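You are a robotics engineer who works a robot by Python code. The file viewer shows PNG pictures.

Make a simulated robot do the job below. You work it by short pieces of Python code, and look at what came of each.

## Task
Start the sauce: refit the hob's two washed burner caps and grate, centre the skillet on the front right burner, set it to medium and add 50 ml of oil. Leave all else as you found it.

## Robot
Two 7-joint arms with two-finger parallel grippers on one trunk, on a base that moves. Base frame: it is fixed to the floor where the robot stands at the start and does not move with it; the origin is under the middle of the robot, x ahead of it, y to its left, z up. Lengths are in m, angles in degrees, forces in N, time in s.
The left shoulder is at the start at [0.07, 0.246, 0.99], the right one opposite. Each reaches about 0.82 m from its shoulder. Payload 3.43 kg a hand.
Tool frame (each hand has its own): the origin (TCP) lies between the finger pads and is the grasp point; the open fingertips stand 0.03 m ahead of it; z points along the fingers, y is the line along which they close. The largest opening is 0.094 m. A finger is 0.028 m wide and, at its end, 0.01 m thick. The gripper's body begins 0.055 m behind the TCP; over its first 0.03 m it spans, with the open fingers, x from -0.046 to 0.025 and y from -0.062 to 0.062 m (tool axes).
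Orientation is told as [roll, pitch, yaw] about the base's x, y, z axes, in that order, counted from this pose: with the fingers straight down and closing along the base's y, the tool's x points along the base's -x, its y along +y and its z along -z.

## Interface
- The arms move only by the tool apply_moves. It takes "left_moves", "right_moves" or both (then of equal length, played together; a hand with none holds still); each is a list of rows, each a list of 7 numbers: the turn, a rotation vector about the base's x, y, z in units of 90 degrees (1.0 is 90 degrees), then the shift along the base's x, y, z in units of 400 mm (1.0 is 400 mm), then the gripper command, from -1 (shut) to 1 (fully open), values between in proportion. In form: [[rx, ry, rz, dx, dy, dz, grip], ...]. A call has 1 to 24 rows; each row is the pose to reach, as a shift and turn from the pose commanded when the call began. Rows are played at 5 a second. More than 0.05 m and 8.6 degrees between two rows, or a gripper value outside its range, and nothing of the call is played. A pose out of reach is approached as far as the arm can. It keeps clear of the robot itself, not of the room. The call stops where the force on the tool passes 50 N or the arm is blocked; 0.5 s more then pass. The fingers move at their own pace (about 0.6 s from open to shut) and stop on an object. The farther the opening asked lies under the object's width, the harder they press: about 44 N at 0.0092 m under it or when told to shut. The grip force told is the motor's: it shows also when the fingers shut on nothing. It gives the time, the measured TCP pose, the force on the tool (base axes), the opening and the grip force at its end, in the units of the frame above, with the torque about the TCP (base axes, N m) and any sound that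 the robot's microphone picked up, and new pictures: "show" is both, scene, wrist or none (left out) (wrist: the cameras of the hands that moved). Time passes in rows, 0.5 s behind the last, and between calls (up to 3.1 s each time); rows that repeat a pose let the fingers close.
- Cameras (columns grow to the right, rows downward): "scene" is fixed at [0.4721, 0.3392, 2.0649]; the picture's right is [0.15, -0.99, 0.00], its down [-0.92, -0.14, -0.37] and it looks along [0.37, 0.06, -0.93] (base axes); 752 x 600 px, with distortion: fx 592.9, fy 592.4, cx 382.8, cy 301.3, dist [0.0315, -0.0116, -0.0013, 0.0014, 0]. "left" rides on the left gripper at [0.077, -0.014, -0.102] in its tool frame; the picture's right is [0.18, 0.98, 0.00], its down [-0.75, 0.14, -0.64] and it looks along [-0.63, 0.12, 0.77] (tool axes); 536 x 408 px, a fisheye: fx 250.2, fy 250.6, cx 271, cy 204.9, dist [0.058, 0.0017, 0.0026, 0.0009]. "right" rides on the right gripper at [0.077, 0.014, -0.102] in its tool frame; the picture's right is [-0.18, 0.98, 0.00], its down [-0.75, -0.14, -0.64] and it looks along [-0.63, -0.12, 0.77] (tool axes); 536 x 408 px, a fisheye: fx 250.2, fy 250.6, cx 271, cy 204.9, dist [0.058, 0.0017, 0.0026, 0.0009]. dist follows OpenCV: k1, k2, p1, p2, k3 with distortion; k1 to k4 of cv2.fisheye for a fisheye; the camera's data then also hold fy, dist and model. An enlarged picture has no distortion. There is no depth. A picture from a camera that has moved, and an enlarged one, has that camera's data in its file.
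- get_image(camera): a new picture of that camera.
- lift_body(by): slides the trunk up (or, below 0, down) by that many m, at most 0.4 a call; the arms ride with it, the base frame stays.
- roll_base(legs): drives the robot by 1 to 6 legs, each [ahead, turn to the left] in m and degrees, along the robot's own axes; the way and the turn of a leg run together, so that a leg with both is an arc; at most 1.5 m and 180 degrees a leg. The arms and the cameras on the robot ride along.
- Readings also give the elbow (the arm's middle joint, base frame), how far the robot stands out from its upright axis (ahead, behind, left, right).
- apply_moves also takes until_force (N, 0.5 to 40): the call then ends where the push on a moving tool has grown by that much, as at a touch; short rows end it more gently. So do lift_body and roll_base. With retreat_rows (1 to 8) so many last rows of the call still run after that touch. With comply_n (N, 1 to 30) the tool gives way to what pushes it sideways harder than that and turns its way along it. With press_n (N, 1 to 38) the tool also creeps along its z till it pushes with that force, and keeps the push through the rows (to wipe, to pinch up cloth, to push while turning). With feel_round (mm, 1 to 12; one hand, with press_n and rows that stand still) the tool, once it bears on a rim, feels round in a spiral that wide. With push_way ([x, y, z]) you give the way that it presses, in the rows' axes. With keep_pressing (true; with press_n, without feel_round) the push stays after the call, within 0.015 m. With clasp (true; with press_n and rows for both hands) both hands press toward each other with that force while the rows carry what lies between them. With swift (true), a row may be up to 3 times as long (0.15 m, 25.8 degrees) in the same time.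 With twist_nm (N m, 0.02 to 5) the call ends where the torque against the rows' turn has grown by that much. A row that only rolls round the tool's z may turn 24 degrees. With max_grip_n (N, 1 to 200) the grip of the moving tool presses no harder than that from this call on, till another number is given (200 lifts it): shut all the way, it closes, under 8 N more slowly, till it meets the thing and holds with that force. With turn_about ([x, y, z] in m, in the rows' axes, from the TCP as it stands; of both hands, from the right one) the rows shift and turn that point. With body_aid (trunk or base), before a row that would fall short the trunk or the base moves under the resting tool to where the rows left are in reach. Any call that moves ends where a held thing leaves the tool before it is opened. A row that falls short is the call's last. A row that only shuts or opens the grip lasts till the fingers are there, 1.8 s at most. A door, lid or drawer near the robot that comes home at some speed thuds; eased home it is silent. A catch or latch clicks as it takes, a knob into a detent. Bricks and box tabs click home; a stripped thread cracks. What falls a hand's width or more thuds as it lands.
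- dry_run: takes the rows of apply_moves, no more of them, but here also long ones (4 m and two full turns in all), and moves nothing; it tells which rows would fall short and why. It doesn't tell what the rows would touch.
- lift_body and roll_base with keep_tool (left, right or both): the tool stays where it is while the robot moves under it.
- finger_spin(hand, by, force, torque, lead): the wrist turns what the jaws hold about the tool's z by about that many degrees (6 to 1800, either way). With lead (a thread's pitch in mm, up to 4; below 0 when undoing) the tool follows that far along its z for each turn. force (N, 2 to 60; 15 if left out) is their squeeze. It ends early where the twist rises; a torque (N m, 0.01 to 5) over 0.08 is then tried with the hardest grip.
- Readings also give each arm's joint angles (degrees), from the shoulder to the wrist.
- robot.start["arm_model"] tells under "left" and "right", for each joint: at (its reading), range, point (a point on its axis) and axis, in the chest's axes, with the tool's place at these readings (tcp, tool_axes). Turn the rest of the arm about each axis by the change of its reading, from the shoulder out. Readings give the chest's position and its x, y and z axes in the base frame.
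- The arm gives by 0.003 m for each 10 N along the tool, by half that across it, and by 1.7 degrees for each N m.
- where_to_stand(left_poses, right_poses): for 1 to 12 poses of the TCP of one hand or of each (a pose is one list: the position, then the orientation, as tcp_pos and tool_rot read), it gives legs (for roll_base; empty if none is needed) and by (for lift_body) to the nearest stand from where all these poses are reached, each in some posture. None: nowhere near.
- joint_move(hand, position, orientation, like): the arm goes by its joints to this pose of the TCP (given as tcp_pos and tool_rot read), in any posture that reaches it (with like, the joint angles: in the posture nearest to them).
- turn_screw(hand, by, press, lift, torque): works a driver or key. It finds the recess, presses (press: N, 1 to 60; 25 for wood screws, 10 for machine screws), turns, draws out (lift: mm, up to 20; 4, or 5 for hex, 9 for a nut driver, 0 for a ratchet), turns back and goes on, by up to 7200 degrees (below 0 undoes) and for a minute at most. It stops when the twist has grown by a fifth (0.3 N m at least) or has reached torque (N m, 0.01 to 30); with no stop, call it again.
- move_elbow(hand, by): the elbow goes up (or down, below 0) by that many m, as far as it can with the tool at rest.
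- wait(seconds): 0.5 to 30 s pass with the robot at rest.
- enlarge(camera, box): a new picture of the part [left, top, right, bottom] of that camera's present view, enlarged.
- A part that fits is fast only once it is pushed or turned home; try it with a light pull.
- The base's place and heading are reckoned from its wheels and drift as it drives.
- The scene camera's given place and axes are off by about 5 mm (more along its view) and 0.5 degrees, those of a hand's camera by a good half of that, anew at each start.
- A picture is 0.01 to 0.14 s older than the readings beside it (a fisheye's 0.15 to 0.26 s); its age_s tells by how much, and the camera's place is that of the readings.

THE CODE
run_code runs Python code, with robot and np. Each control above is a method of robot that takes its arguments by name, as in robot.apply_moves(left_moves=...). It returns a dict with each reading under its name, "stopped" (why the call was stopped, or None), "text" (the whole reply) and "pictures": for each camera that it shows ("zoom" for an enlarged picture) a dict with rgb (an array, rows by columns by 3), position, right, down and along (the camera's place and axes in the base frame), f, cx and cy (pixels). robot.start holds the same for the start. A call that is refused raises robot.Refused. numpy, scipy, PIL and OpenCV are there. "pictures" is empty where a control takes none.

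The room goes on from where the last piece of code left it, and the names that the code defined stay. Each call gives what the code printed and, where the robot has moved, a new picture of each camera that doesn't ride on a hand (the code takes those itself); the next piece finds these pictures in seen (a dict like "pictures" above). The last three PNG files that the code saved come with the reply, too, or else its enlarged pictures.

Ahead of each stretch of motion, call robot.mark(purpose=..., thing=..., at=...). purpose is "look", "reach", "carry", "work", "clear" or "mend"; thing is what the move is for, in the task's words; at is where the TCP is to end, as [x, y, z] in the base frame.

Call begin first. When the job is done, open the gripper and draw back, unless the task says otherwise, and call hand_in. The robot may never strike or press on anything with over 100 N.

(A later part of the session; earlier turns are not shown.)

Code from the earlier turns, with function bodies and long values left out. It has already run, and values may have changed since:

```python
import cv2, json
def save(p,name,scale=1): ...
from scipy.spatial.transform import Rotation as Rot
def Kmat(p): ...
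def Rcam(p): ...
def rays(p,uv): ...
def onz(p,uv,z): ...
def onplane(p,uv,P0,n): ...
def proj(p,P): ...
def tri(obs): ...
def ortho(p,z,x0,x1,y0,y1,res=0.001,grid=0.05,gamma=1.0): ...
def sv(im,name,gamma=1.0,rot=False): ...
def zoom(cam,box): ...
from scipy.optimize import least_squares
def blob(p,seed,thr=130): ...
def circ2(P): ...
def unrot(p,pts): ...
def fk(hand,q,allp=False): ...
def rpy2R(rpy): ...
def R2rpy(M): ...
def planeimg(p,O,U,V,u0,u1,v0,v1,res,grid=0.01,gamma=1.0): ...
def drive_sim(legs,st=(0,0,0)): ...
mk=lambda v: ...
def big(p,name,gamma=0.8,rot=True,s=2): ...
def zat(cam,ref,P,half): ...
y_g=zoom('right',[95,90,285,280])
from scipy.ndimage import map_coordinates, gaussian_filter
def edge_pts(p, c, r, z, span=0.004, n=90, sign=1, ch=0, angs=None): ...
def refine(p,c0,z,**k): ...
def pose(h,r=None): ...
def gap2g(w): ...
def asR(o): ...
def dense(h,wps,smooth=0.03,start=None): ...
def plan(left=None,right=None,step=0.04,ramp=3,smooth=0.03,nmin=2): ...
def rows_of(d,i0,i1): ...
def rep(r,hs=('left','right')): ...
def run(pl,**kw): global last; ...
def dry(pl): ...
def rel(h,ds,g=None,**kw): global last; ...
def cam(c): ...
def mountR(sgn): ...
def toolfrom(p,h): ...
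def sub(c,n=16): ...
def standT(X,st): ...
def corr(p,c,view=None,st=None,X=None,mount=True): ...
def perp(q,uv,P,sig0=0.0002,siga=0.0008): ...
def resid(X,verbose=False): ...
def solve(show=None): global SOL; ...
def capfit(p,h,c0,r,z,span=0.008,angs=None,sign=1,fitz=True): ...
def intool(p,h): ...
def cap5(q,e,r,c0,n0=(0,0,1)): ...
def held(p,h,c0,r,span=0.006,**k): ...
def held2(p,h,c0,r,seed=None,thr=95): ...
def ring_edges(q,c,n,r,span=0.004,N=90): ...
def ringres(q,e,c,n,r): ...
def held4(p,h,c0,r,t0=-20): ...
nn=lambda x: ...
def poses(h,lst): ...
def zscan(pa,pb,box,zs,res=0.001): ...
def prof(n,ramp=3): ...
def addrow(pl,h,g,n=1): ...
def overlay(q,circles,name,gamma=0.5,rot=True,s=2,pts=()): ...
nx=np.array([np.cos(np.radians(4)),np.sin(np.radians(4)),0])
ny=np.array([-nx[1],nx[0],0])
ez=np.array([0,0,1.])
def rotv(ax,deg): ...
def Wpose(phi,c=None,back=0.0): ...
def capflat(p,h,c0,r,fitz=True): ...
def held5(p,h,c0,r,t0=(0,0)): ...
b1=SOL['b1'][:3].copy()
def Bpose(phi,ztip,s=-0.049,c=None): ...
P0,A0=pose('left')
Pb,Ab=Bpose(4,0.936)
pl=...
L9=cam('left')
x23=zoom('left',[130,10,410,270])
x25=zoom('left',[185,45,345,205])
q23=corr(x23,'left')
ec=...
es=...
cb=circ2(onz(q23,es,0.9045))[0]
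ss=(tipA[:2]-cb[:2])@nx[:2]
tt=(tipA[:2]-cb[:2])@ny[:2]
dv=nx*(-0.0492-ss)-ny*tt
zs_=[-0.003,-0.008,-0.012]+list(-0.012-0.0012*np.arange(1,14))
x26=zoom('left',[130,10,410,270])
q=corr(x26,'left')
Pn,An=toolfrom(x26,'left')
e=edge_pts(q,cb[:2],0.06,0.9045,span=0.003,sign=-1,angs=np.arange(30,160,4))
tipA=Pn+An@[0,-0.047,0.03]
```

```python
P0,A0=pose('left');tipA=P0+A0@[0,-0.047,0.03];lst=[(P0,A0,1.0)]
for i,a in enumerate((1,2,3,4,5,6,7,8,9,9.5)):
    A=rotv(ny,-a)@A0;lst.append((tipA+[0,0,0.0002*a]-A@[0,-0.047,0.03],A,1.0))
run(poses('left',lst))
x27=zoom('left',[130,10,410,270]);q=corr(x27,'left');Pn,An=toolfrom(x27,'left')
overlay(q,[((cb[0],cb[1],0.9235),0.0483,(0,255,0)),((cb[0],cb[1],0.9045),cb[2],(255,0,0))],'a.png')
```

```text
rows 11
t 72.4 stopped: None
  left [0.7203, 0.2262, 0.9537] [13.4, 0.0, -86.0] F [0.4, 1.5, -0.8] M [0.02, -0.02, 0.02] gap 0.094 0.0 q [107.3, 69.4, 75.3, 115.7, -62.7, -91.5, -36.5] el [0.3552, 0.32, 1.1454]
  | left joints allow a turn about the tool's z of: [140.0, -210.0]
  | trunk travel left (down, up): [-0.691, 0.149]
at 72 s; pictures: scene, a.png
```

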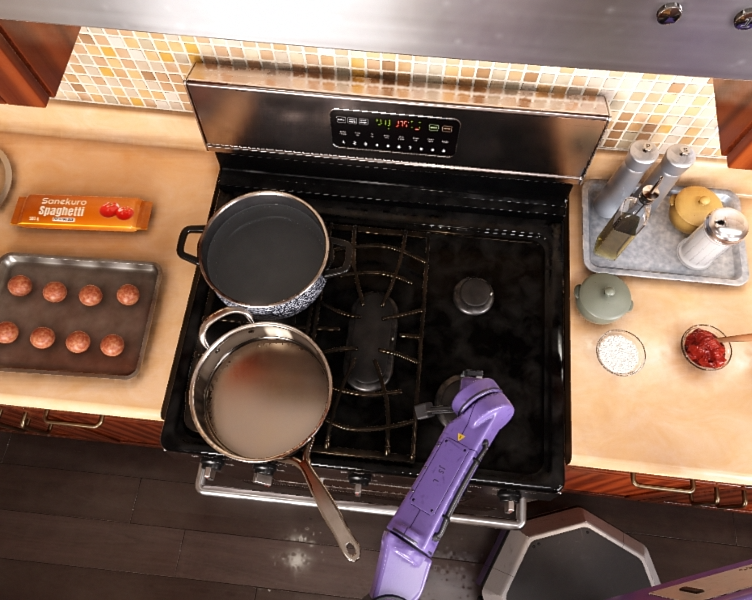

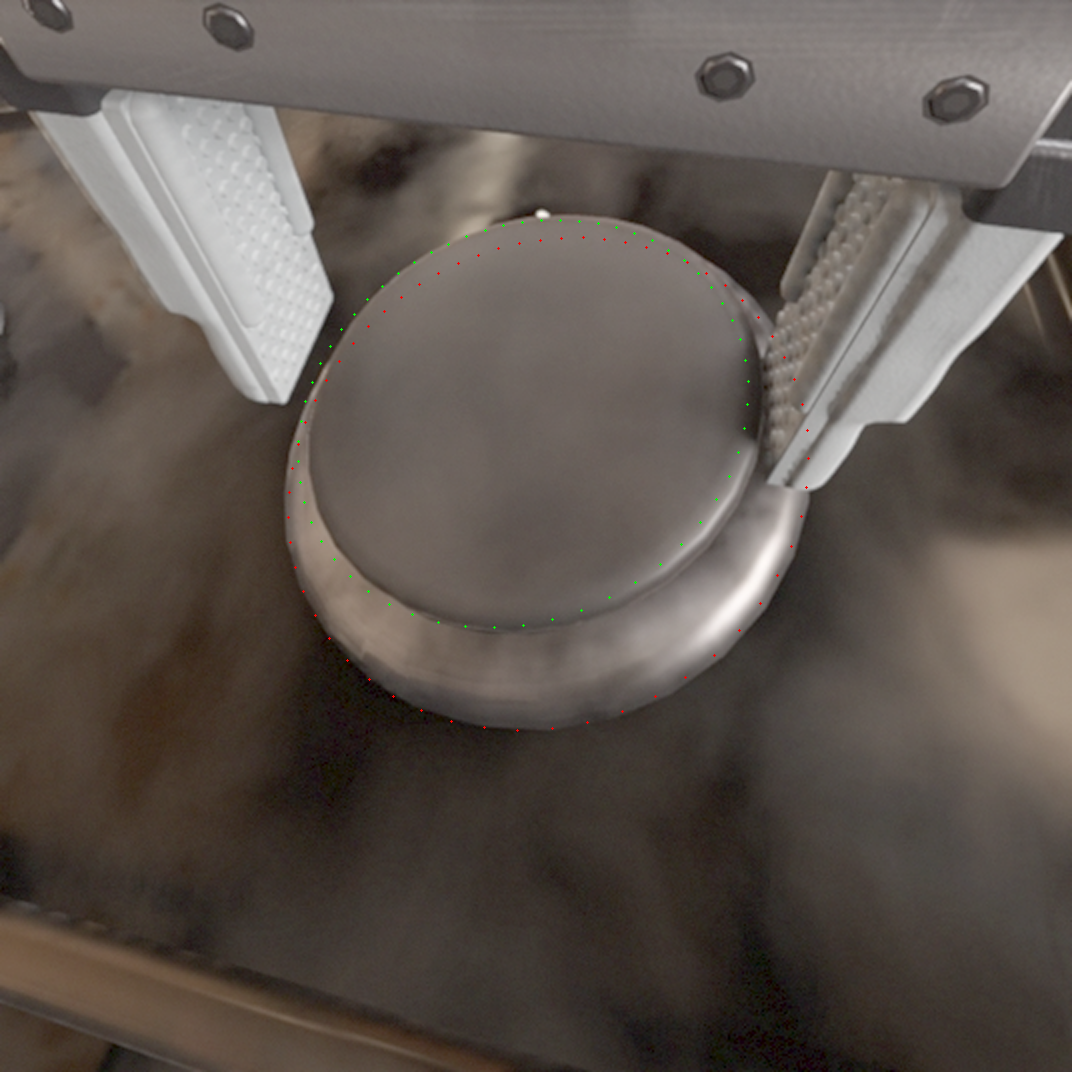

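```python
ecap=unrot(x27,np.array([(560,214),(620,218),(680,243),(725,282),(752,328),(763,390),(755,455),(730,515),(690,565),(630,605),(560,626),(490,629),(430,617),(375,590),(335,549),(313,495),(309,440),(322,380),(355,320),(400,273),(450,242),(500,223)])/2)
es=unrot(x27,np.array([(300,425),(284,495),(295,570),(330,637),(385,688),(450,719),(530,730),(620,715),(700,673),(760,612),(795,550),(810,495)])/2)
cs=circ2(onz(q,es,0.9045));print(cs)
print(cap5(q,ecap,0.0483,np.array([cb[0],cb[1],0.9235])))
s=least_squares(lambda x:ringres(q,ecap,x,ez,0.0483),[cb[0],cb[1],0.9235]);print(s.x,np.abs(s.fun).mean())
tipA=Pn+An@[0,-0.047,0.03];print(tipA,(tipA[:2]-cs[0][:2])@nx[:2])
sv(zoom('scene',[415,360,515,450]),'a.png',0.55)
```

```text
(array([0.7317, 0.2262, 0.0613]), np.float64(0.00022027781527061627))
(array([0.7286, 0.2279, 0.9239]), array([-0.8643,  0.4672]), np.float64(0.0001307121661341885))
[0.7283 0.2279 0.9243] 0.00026261060476154253
[0.6826 0.2243 0.9134] -0.04907179902246521
at 72 s; pictures: a.png
```

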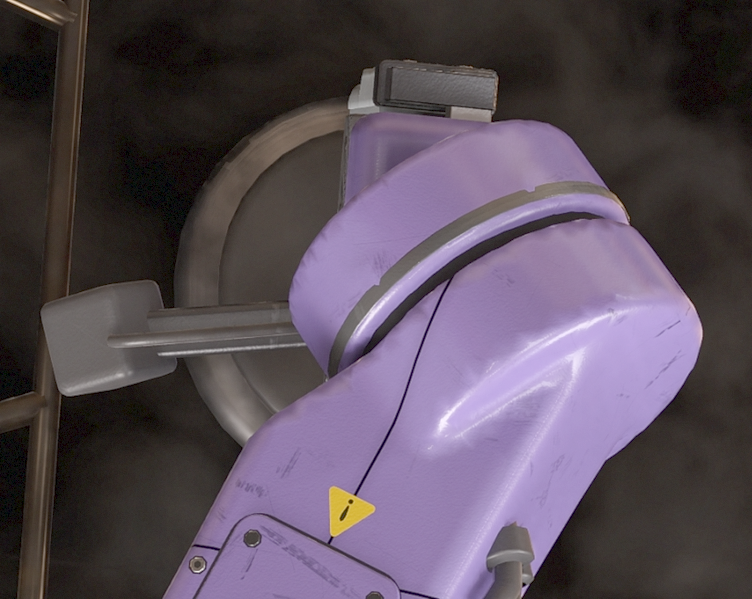

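```python
robot.mark(purpose='work',thing='large burner cap',at=[0.722,0.226,0.959])
up=-An[:,2]*0.0058
r=rel('left',[up*0.6,up,up+nx*0.001,up+nx*0.002,up+nx*0.003,up+nx*0.0031],until_force=8)
x28=zoom('left',[130,10,410,270]);q=corr(x28,'left');Pn,An=toolfrom(x28,'left')
overlay(q,[((cb[0],cb[1],0.9238),0.0483,(0,255,0)),((cb[0],cb[1],0.9045),cb[2],(255,0,0))],'a.png')
```

```text
t 73.8 stopped: None
  left [0.7205, 0.2273, 0.9585] [13.3, 0.0, -86.0] F [-1.3, -0.4, 0.5] M [-0.03, 0.06, 0.02] gap 0.094 0.0 q [108.0, 69.1, 75.4, 115.3, -61.6, -92.3, -36.4] el [0.3566, 0.318, 1.1432]
  | left joints allow a turn about the tool's z of: [140.0, -210.0]
  | trunk travel left (down, up): [-0.691, 0.149]
at 74 s; pictures: scene, a.png
```

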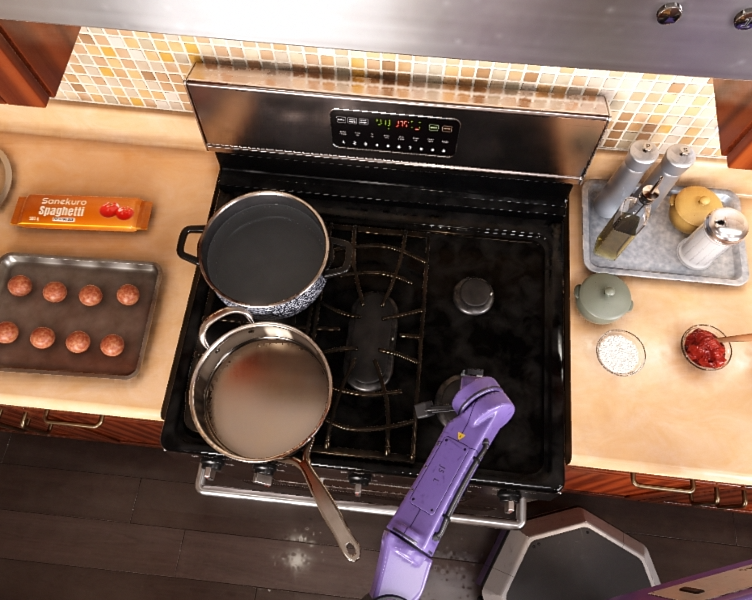

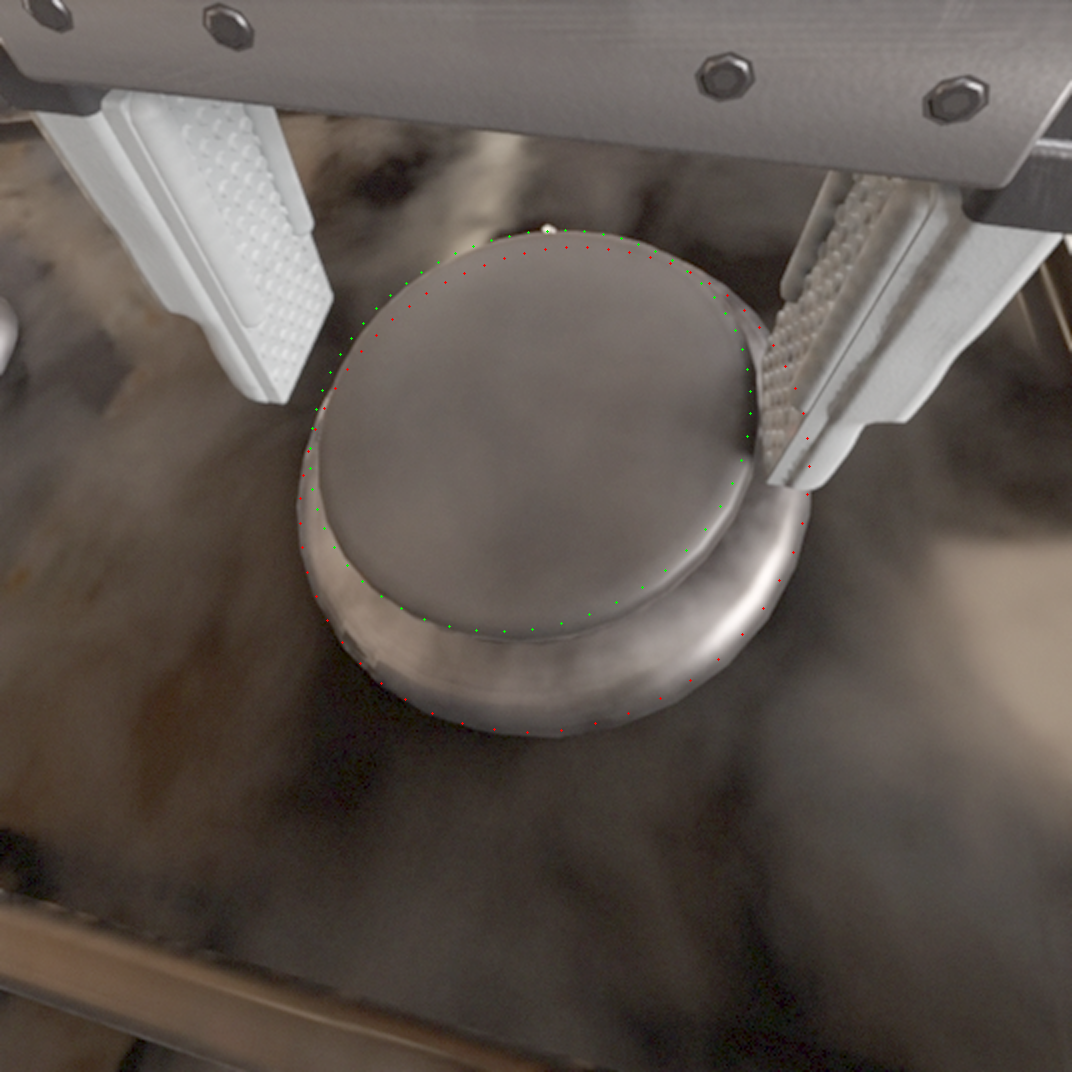

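```python
ecap=unrot(x28,np.array([(565,231),(620,237),(680,262),(722,298),(748,342),(759,400),(752,465),(728,523),(690,570),(630,612),(565,635),(500,640),(440,629),(385,602),(345,562),(322,505),(319,455),(333,392),(365,335),(410,288),(455,260),(505,240)])/2)
es=unrot(x28,np.array([(312,435),(297,505),(307,578),(340,643),(392,693),(455,725),(545,737),(620,723),(700,682),(762,620),(797,557),(811,500)])/2)
cs=circ2(onz(q,es,0.9045));print(cs)
print(cap5(q,ecap,0.0483,np.array([cb[0],cb[1],0.9235])))
tipA=Pn+An@[0,-0.047,0.03];print(tipA,(tipA[:2]-cs[0][:2])@nx[:2])
sv(zoom('left',[160,115,240,215]),'a.png',0.5,True)
```

```text
(array([0.7314, 0.2277, 0.0607]), np.float64(0.00012101451377872358))
(array([0.7298, 0.2287, 0.9227]), array([-0.4889,  1.5643]), np.float64(0.00010706695885799827))
[0.683  0.2249 0.9181] -0.04846432582109604
at 74 s; pictures: a.png
```

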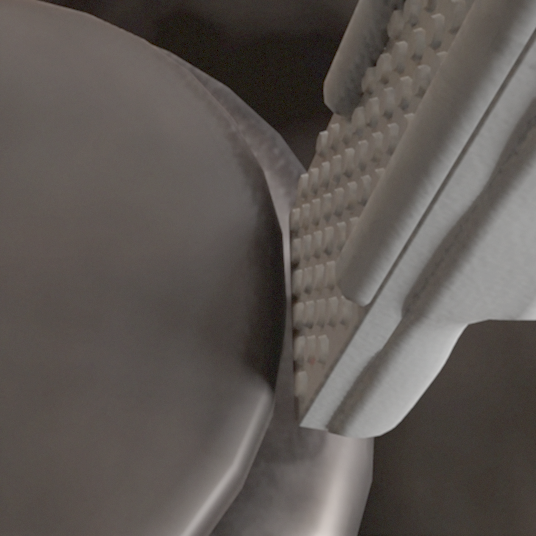

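```python
r=rel('left',[nx*0.001,nx*0.0018,nx*0.002],until_force=8)
robot.mark(purpose='clear',thing='large burner cap',at=[0.71,0.23,1.04])
P0,A0=pose('left')
pl=plan(left=[(P0-nx*0.009+[0,0,0.02],None),([0.70,0.23,1.04],rotv(ez,-20)@A0)],step=0.035,smooth=0.01);dry(pl);run(pl)
x29=zoom('left',[170,10,370,210]);q=corr(x29,'left')
overlay(q,[((cb[0],cb[1],0.9238),0.0483,(0,255,0)),((cb[0],cb[1],0.9045),cb[2],(255,0,0))],'a.png')
R4=cam('right');xg4=[zoom('right',b_) for b_ in ([260,0,536,230],[40,0,300,230])]
sv(np.hstack([xg4[0]['rgb'][::-1,::-1],xg4[1]['rgb'][::-1,::-1]]),'b.png',0.7)
sv(np.hstack([ortho(corr(R4,'right'),0.95,0.78,1.32,-0.76,-0.42,res=0.0006,gamma=0.7),ortho(corr(y_g,'right','R2',1),0.95,0.78,1.32,-0.76,-0.42,res=0.0006,gamma=0.7)]),'c.png')
```

```text
t 74.6 stopped: None
  left [0.7232, 0.2276, 0.9597] [13.3, 0.0, -86.0] F [-0.6, 0.6, 0.3] M [0.0, 0.07, 0.0] gap 0.094 0.1 q [108.0, 68.6, 75.3, 114.8, -61.5, -92.3, -36.5] el [0.3565, 0.3154, 1.1443]
  | left joints allow a turn about the tool's z of: [140.0, -210.0]
  | trunk travel left (down, up): [-0.691, 0.149]
rows 8 every row is in reach
rows 8
t 76.6 stopped: None
  left [0.7008, 0.23, 1.0397] [13.4, -0.1, -105.9] F [1.0, -0.2, 1.1] M [0.0, 0.01, -0.01] gap 0.094 0.1 q [116.4, 71.6, 79.4, 113.3, -44.1, -104.9, -54.9] el [0.336, 0.314, 1.1592]
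  | left joints allow a turn about the tool's z of: [120.0, -260.0]
  | trunk travel left (down, up): [-0.691, 0.149]
at 77 s; pictures: scene, a.png, b.png, c.png
```

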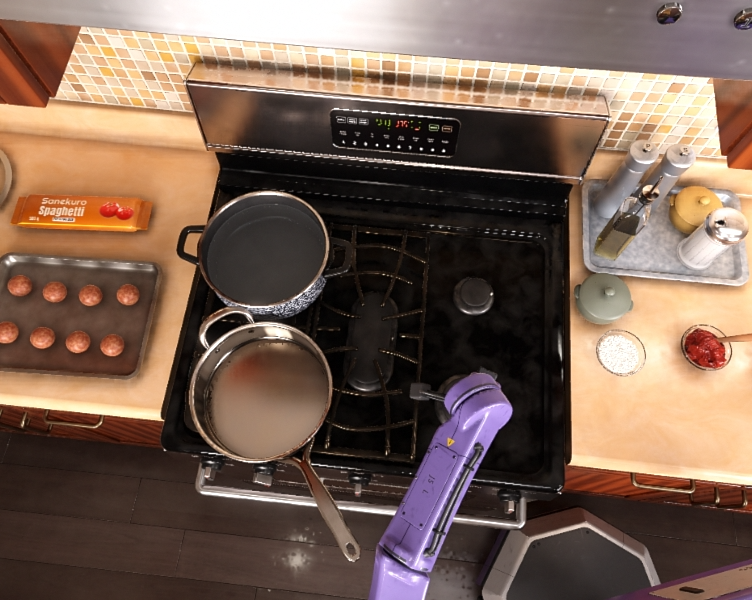

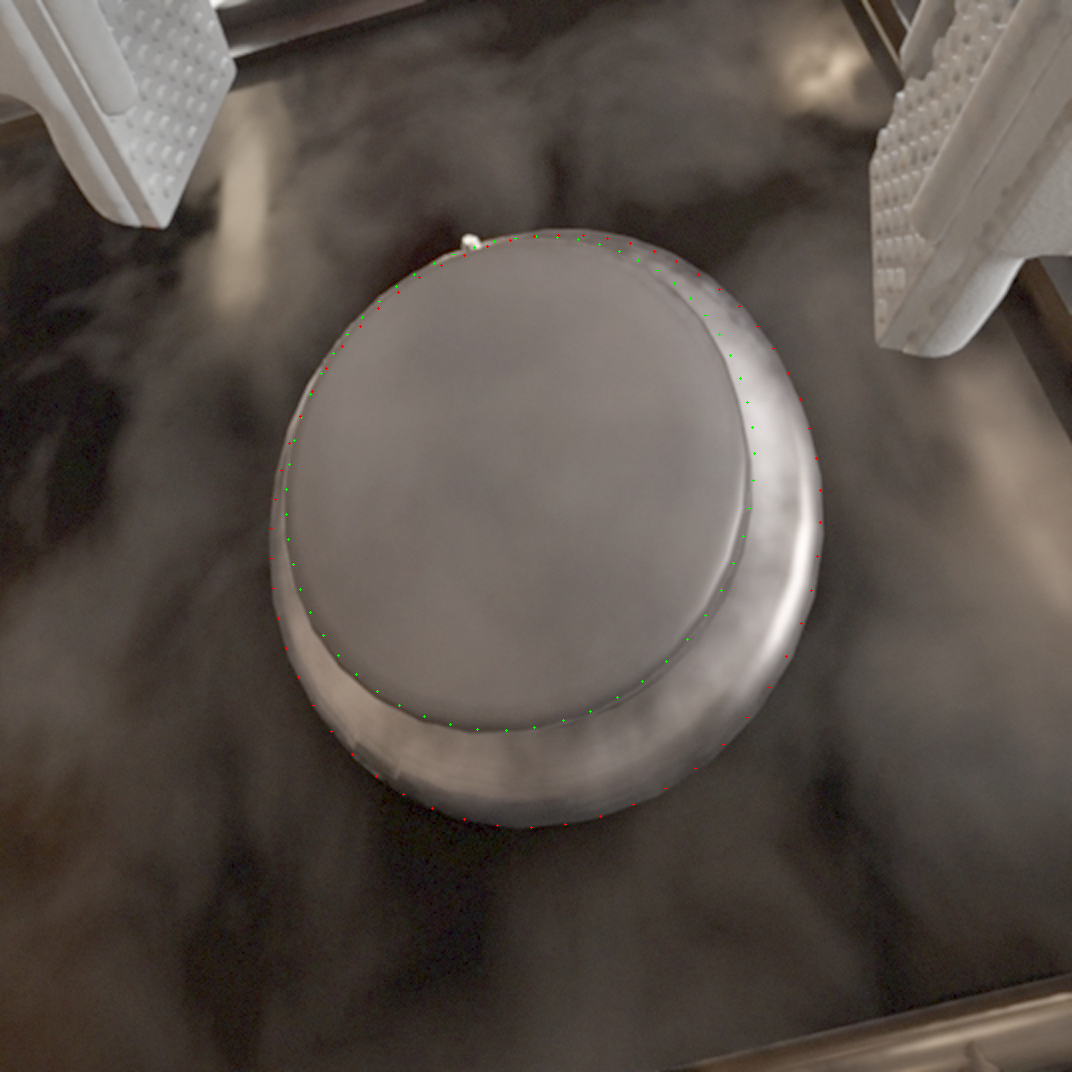

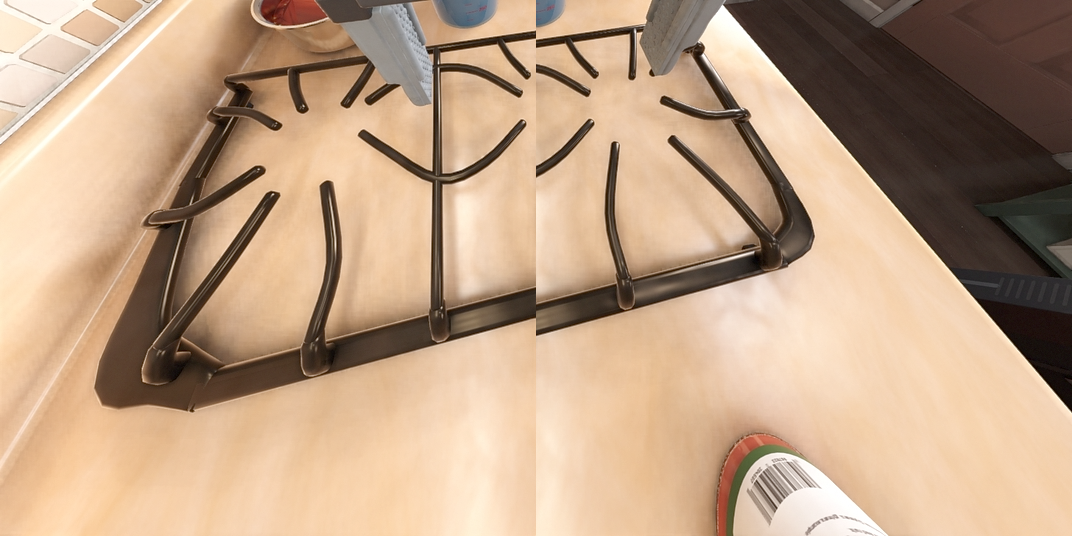

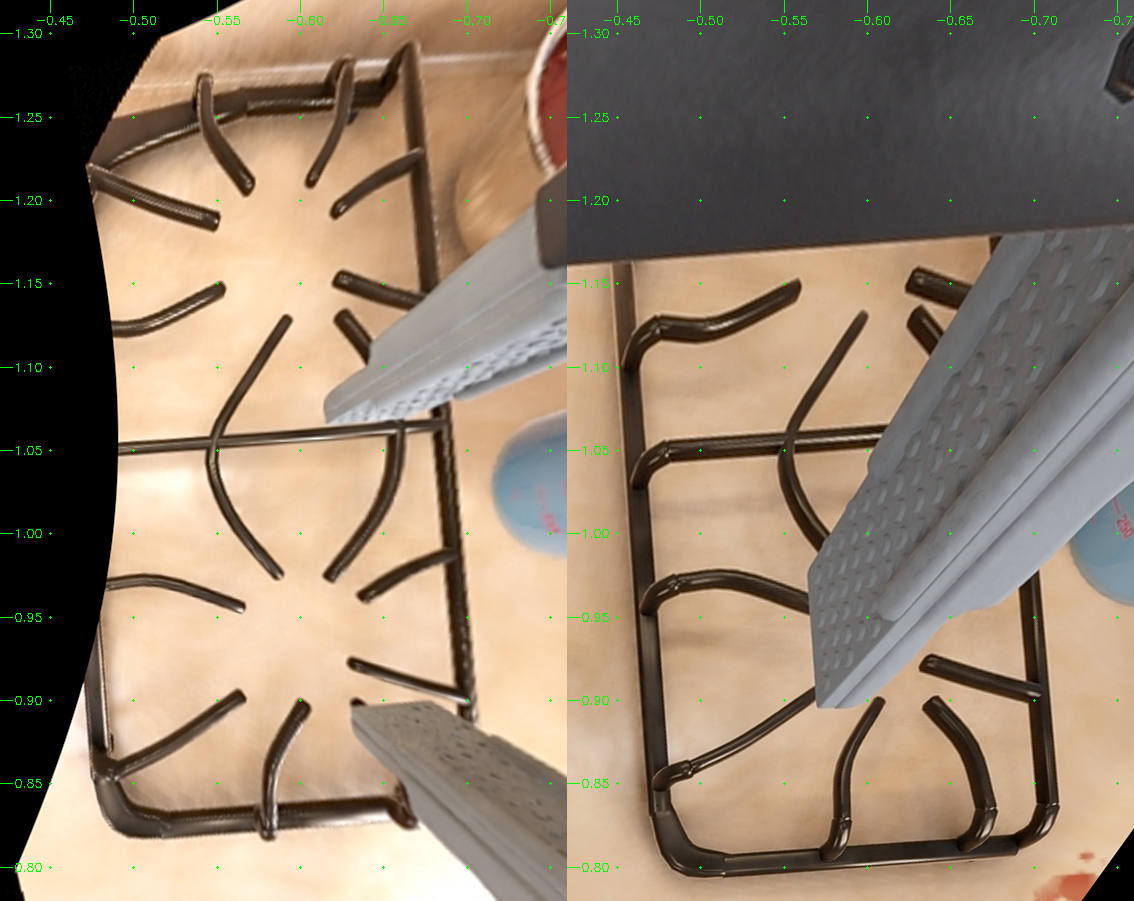

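```python
qa=corr(R4,'right');qb=corr(y_g,'right','R2',1)
def o2w(px,x1=1.32,y1=-0.42,res=0.0006,z=0.95): return np.array([x1-px[1]*res,y1-px[0]*res,z])
for a,b_ in (((287,319),(862-567,316)),((221,289),(797-567,289)),((305,706),(880-567,703)),((352,663),(925-567,661)),((215,442),(789-567,443))):
    print(tri([(qa,[proj(qa,o2w(a))]),(qb,[proj(qb,o2w(b_))])]))
robot.mark(purpose='reach',thing='grate',at=[1.057,-0.577,0.964])
pl=plan(right=[([1.045,-0.579,1.04],[0,0,-85.5],gap2g(0.035)),([1.057,-0.577,1.003],[0,0,-85.5],gap2g(0.026))],step=0.03);dry(pl);run(pl)
R5=cam('right');xg5=zoom('right',[130,0,400,270]);q=corr(xg5,'right')
sv(xg5,'a.png',0.7,True);sv(ortho(q,0.952,0.99,1.12,-0.68,-0.47,res=0.0002,gamma=0.7,grid=0.01),'b.png');print(toolfrom(xg5,'right')[0])
```

```text
(array([ 1.1259, -0.5927,  0.9542]), [0.002, 0.002])
(array([ 1.1426, -0.5539,  0.9546]), [0.0024, 0.0024])
(array([ 0.8968, -0.6042,  0.9524]), [0.002, 0.002])
(array([ 0.9223, -0.6321,  0.9514]), [0.0015, 0.0015])
(array([ 1.0539, -0.5508,  0.9509]), [0.0021, 0.0021])
rows 7 every row is in reach
rows 7
t 78.5 stopped: None
  right [1.0567, -0.5772, 1.0022] [-0.1, 0.2, -85.3] F [0.3, 0.0, -0.5] M [0.01, 0.0, 0.02] gap 0.0278 0.0 q [143.0, 74.4, 36.4, 72.0, -40.4, -113.0, 138.0] el [0.7278, -0.6376, 1.1699]
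  | right joints allow a turn about the tool's z of: [90.0, -310.0]
  | trunk travel left (down, up): [-0.691, 0.149]
[ 1.059  -0.5753  1.0012]
at 79 s; pictures: scene, a.png, b.png
```

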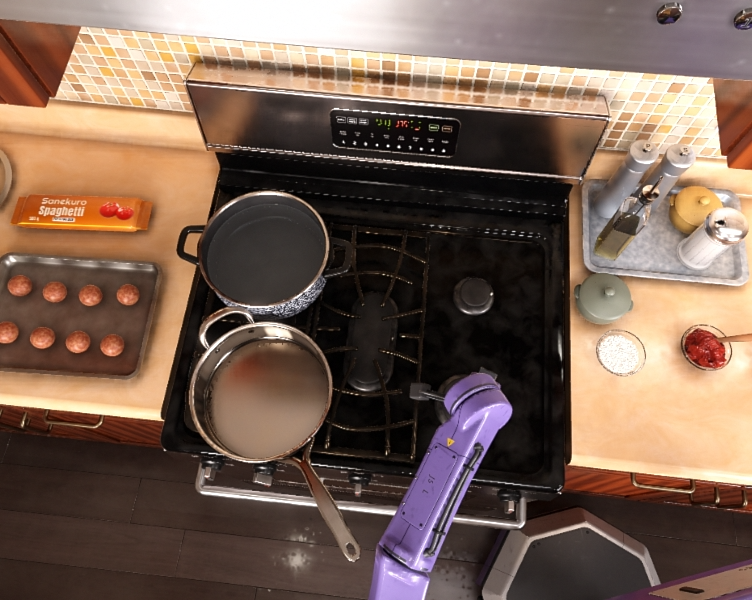

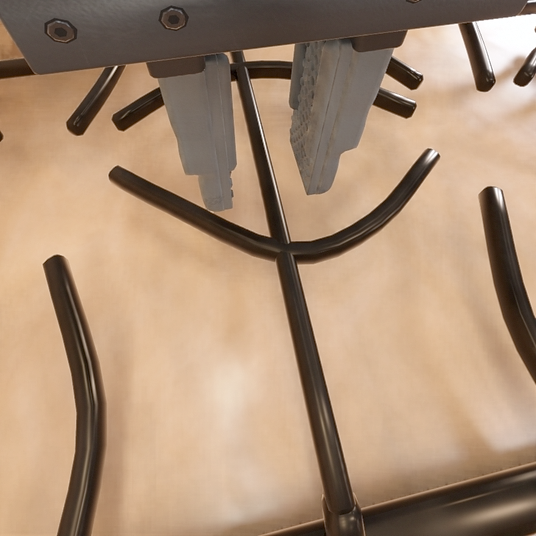

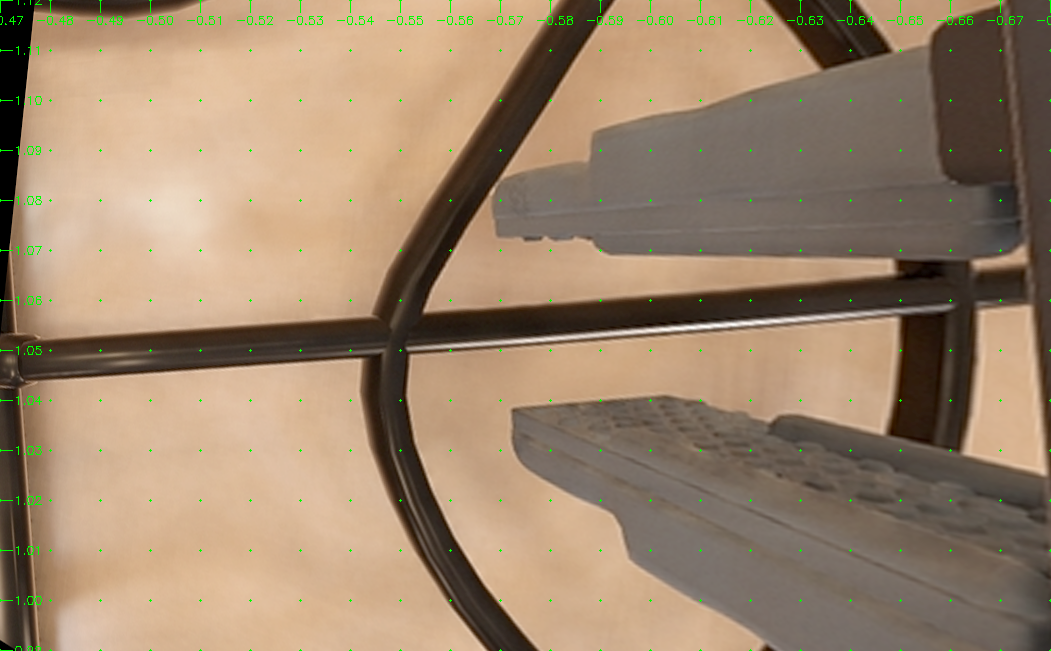

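```python
P0,A0=pose('right');d=np.array([-0.0026,-0.006,0])
pl=plan(right=[(P0+d+[0,0,-0.008],[0,0,-85.5],gap2g(0.018)),(P0+d+[0,0,-0.0365],[0,0,-85.5],gap2g(0.018))],step=0.009,ramp=2,smooth=0.004)
run(addrow(pl,'right',-1.0),max_grip_n=200)
R6=cam('right');xg6=zoom('right',[130,0,400,270]);xg6w=[zoom('right',b_) for b_ in ([330,40,536,290],[0,40,230,290])];poseG=pose('right')
sv(xg6,'a.png',0.7,True)
```

```text
rows 8
t 80.7 stopped: None
  right [1.0546, -0.5833, 0.9667] [0.0, -0.4, -85.4] F [-2.7, 0.7, -0.3] M [0.03, -0.09, 0.13] gap 0.008 44.3 q [141.3, 76.8, 34.8, 74.1, -45.0, -107.4, 135.7] el [0.7259, -0.6443, 1.1582]
  | right joints allow a turn about the tool's z of: [90.0, -310.0]
  | trunk travel left (down, up): [-0.691, 0.149]
at 81 s; pictures: scene, a.png
```

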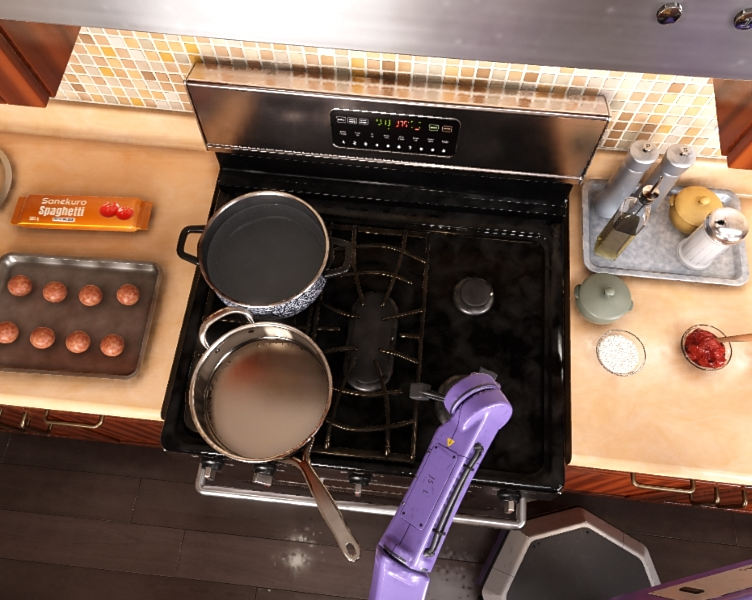

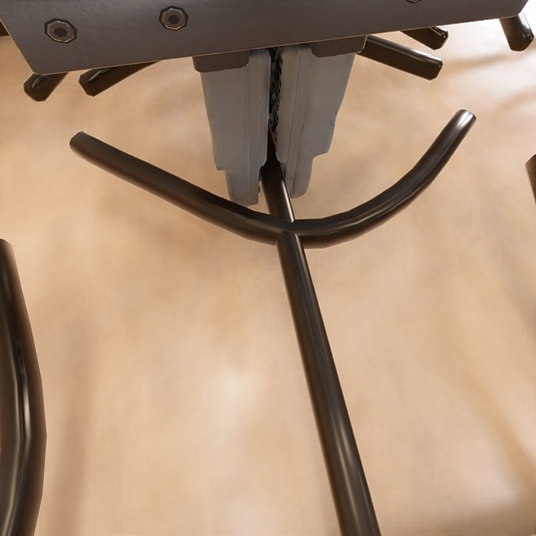

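```python
robot.mark(purpose='carry',thing='grate',at=[0.85,0.21,0.96])
r=rel('right',[(0,0,0.003),(0,0,0.008),(-0.001,0,0.014),(-0.002,-0.001,0.019),(-0.003,-0.001,0.021)])
R7=cam('right');xg7w=[zoom('right',b_) for b_ in ([330,40,536,290],[0,40,230,290])]
def blend(a,b): 
    g1=a['rgb'].mean(2);g2=b['rgb'].mean(2);return np.dstack([g1,g2,g2]).astype(np.uint8)[::-1,::-1]
sv(np.hstack([blend(xg6w[0],xg7w[0]),blend(xg6w[1],xg7w[1])]),'a.png',0.7)
```

```text
t 82.1 stopped: None
  right [1.0552, -0.587, 0.9763] [-0.2, -0.5, -85.8] F [0.0, -0.2, -26.1] M [-0.1, -0.15, -0.04] gap 0.0081 43.9 q [143.8, 77.1, 34.4, 74.5, -44.3, -110.3, 137.6] el [0.7217, -0.6477, 1.1637]
  | right joints allow a turn about the tool's z of: [90.0, -310.0]
  | trunk travel left (down, up): [-0.691, 0.149]
at 82 s; pictures: scene, a.png
```

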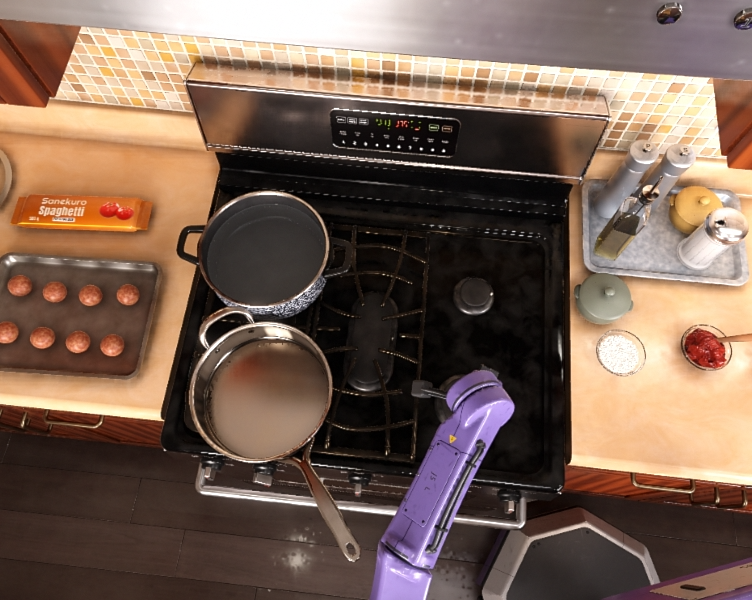

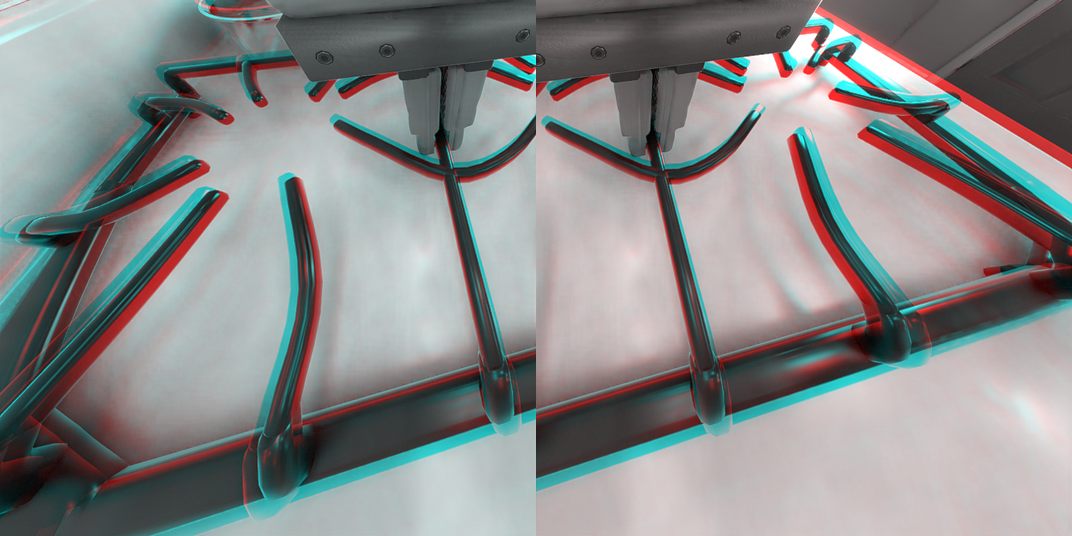

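```python
def dark(p,s=1.5):
    g=p['rgb'].astype(float).mean(2);g=cv2.morphologyEx(g.astype(np.float32),cv2.MORPH_OPEN,np.ones((5,5)));return gaussian_filter((g<75).astype(float),s)
# model points: neighbourhoods of the top bars in the tool frame at the grasp
zt=poseG[0][2]-0.951
def gmodel(ps):
    out=[]
    for p in ps:
        q=intool(p,'right');m=dark(p,2.0);v,u=np.nonzero((m>0.15)&(m<0.85));P=onz(q,np.c_[u,v],zt)
        k=(P[:,0]<0.085)&(P[:,0]>-0.06)&(np.abs(P[:,1])<0.19)&((np.abs(P[:,1])>0.045)|(P[:,0]>0.028))&(P[:,0]>-0.045)
        out.append((P[k][::3],m[v,u][k][::3]))
    return out
GM=gmodel(xg6w)
def gfit(ps,x0=np.zeros(6)):
    x=np.array(x0,float);qs=[intool(p,'right') for p in ps];c=np.array([0,0,zt])
    for s in (7,4,2):
        ms=[dark(p,s) for p in ps];refs=[]
        for p,(P,_) in zip(xg6w,GM):
            uv=proj(intool(p,'right'),P);refs.append(map_coordinates(dark(p,s),[uv[:,1],uv[:,0]],order=1))
        def f(x):
            o=[]
            for q,m,(P,_),rf in zip(qs,ms,GM,refs):
                uv=proj(q,Rot.from_rotvec(x[:3]).apply(P-c)+c+x[3:]);o.append(map_coordinates(m,[uv[:,1],uv[:,0]],order=1,mode='nearest')-rf)
            return np.concatenate(o)
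        s_=least_squares(f,x,x_scale=[.01]*3+[.001]*3,diff_step=None,jac='3-point',loss='soft_l1',f_scale=0.2);x=s_.x
    print('rot deg',np.degrees(x[:3]),'shift',x[3:],'rms',np.sqrt((s_.fun**2).mean()));return x
print([len(g[0]) for g in GM]);gx=gfit(xg7w,[0,0,0,0,0,0.003])
xg7=zoom('right',[130,0,400,270]);sv(np.hstack([blend(xg6,xg7),zoom('right',[210,100,320,210])['rgb'][::-1,::-1]]),'a.png',0.6);big(R7,'b.png')
```

```text
[2516, 1905]
rot deg [-0.2906 -0.0391  0.143 ] shift [0.0002 0.     0.0073] rms 0.15657340656282065
at 82 s; pictures: a.png, b.png
```

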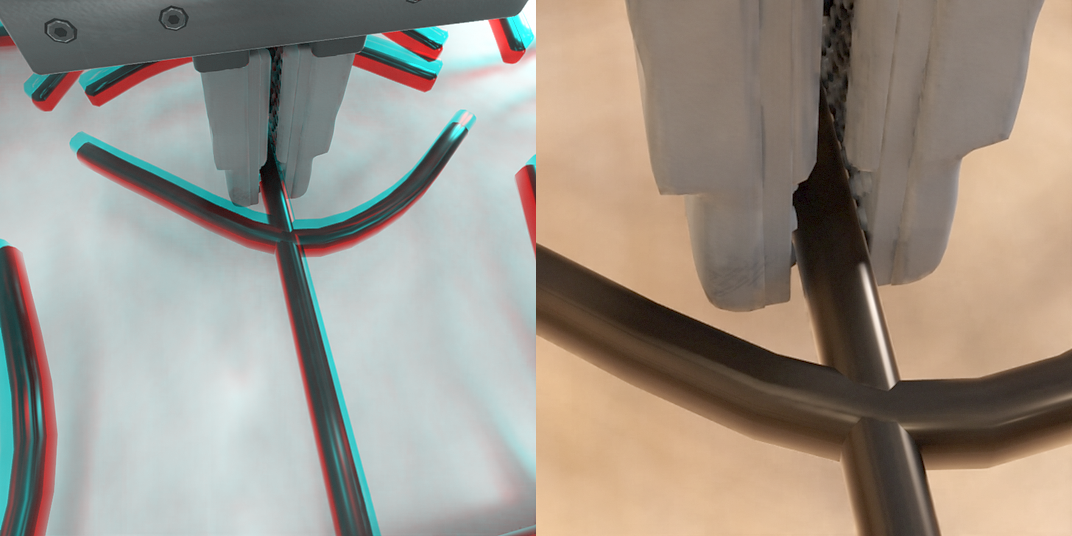

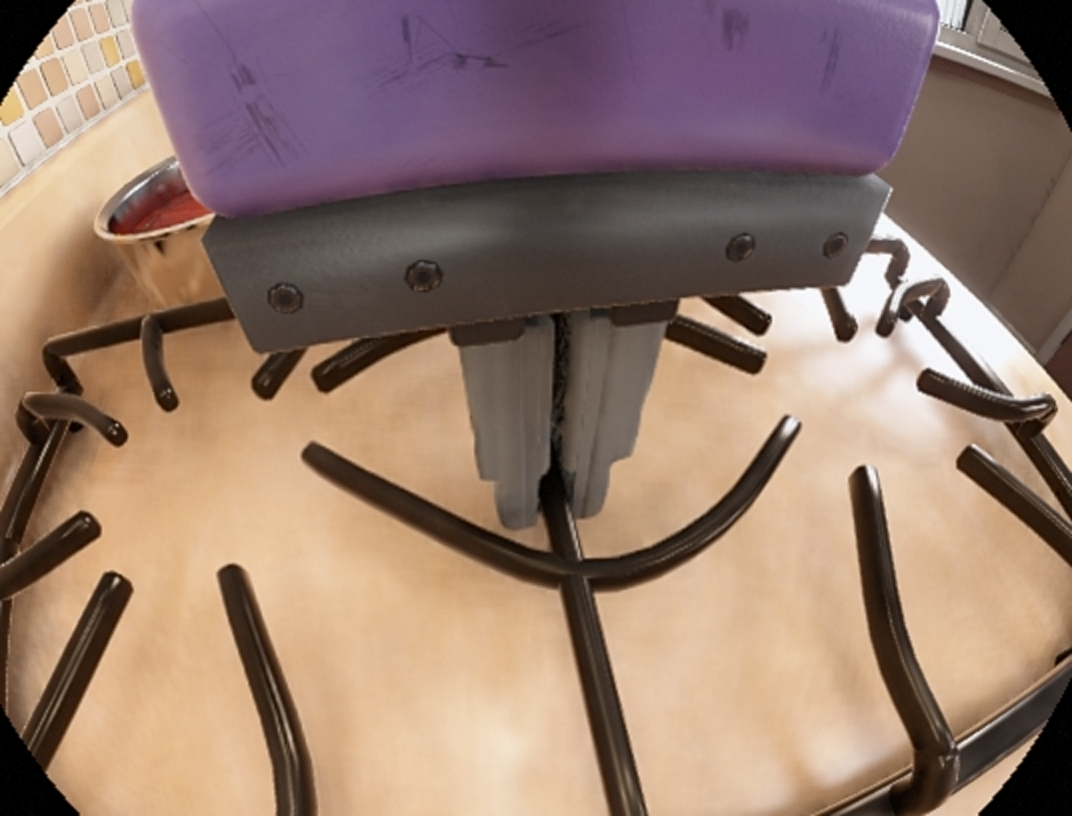

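```python
xg8w=[zoom('right',b_) for b_ in ([330,40,536,290],[0,40,230,290])];gx=gfit(xg8w,gx)
last=robot.wait(seconds=0.5);rep(last,('right',))
xg8w=[zoom('right',b_) for b_ in ([330,40,536,290],[0,40,230,290])];gx=gfit(xg8w,gx)
print(toolfrom(xg6w[0],'right')[0],toolfrom(xg7w[0],'right')[0],toolfrom(xg8w[0],'right')[0],last['chest axes'],last['chest position'])
R8=cam('right');f1=zat('right',R8,(0.86,-0.485,0.918),22);f2=zat('right',R8,(1.275,-0.645,0.918),22);sv(np.hstack([f1['rgb'][::-1,::-1],f2['rgb'][::-1,::-1]]),'a.png',0.7)
```

```text
rot deg [-0.3267 -0.0671  0.1035] shift [0.0002 0.     0.0072] rms 0.1384989390358863
t 82.6 stopped: None
  right [1.0553, -0.5874, 0.9772] [-0.1, -0.5, -85.8] F [-0.5, -0.6, -24.8] M [-0.12, -0.17, -0.01] gap 0.008 44.4 q [143.9, 77.0, 34.5, 74.5, -44.3, -110.3, 137.6] el [0.7217, -0.6477, 1.1637]
  | left_mean force: [-0.05, -0.52, 0.24]
  | right_mean force: [-0.38, -0.48, -25.94]
  | trunk travel left (down, up): [-0.691, 0.149]
rot deg [-0.1571  0.0711  0.1546] shift [ 0.0001 -0.      0.0103] rms 0.16439627580004154
[ 1.0573 -0.5826  0.9665] [ 1.0576 -0.587   0.9762] [ 1.0579 -0.5855  0.977 ] [[0.9131, 0.4077, -0.0024], [-0.4077, 0.9131, 0.0034], [0.0036, -0.0021, 1.0]] [0.3861, -0.2259, 1.111]
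at 83 s; pictures: scene, a.png
```

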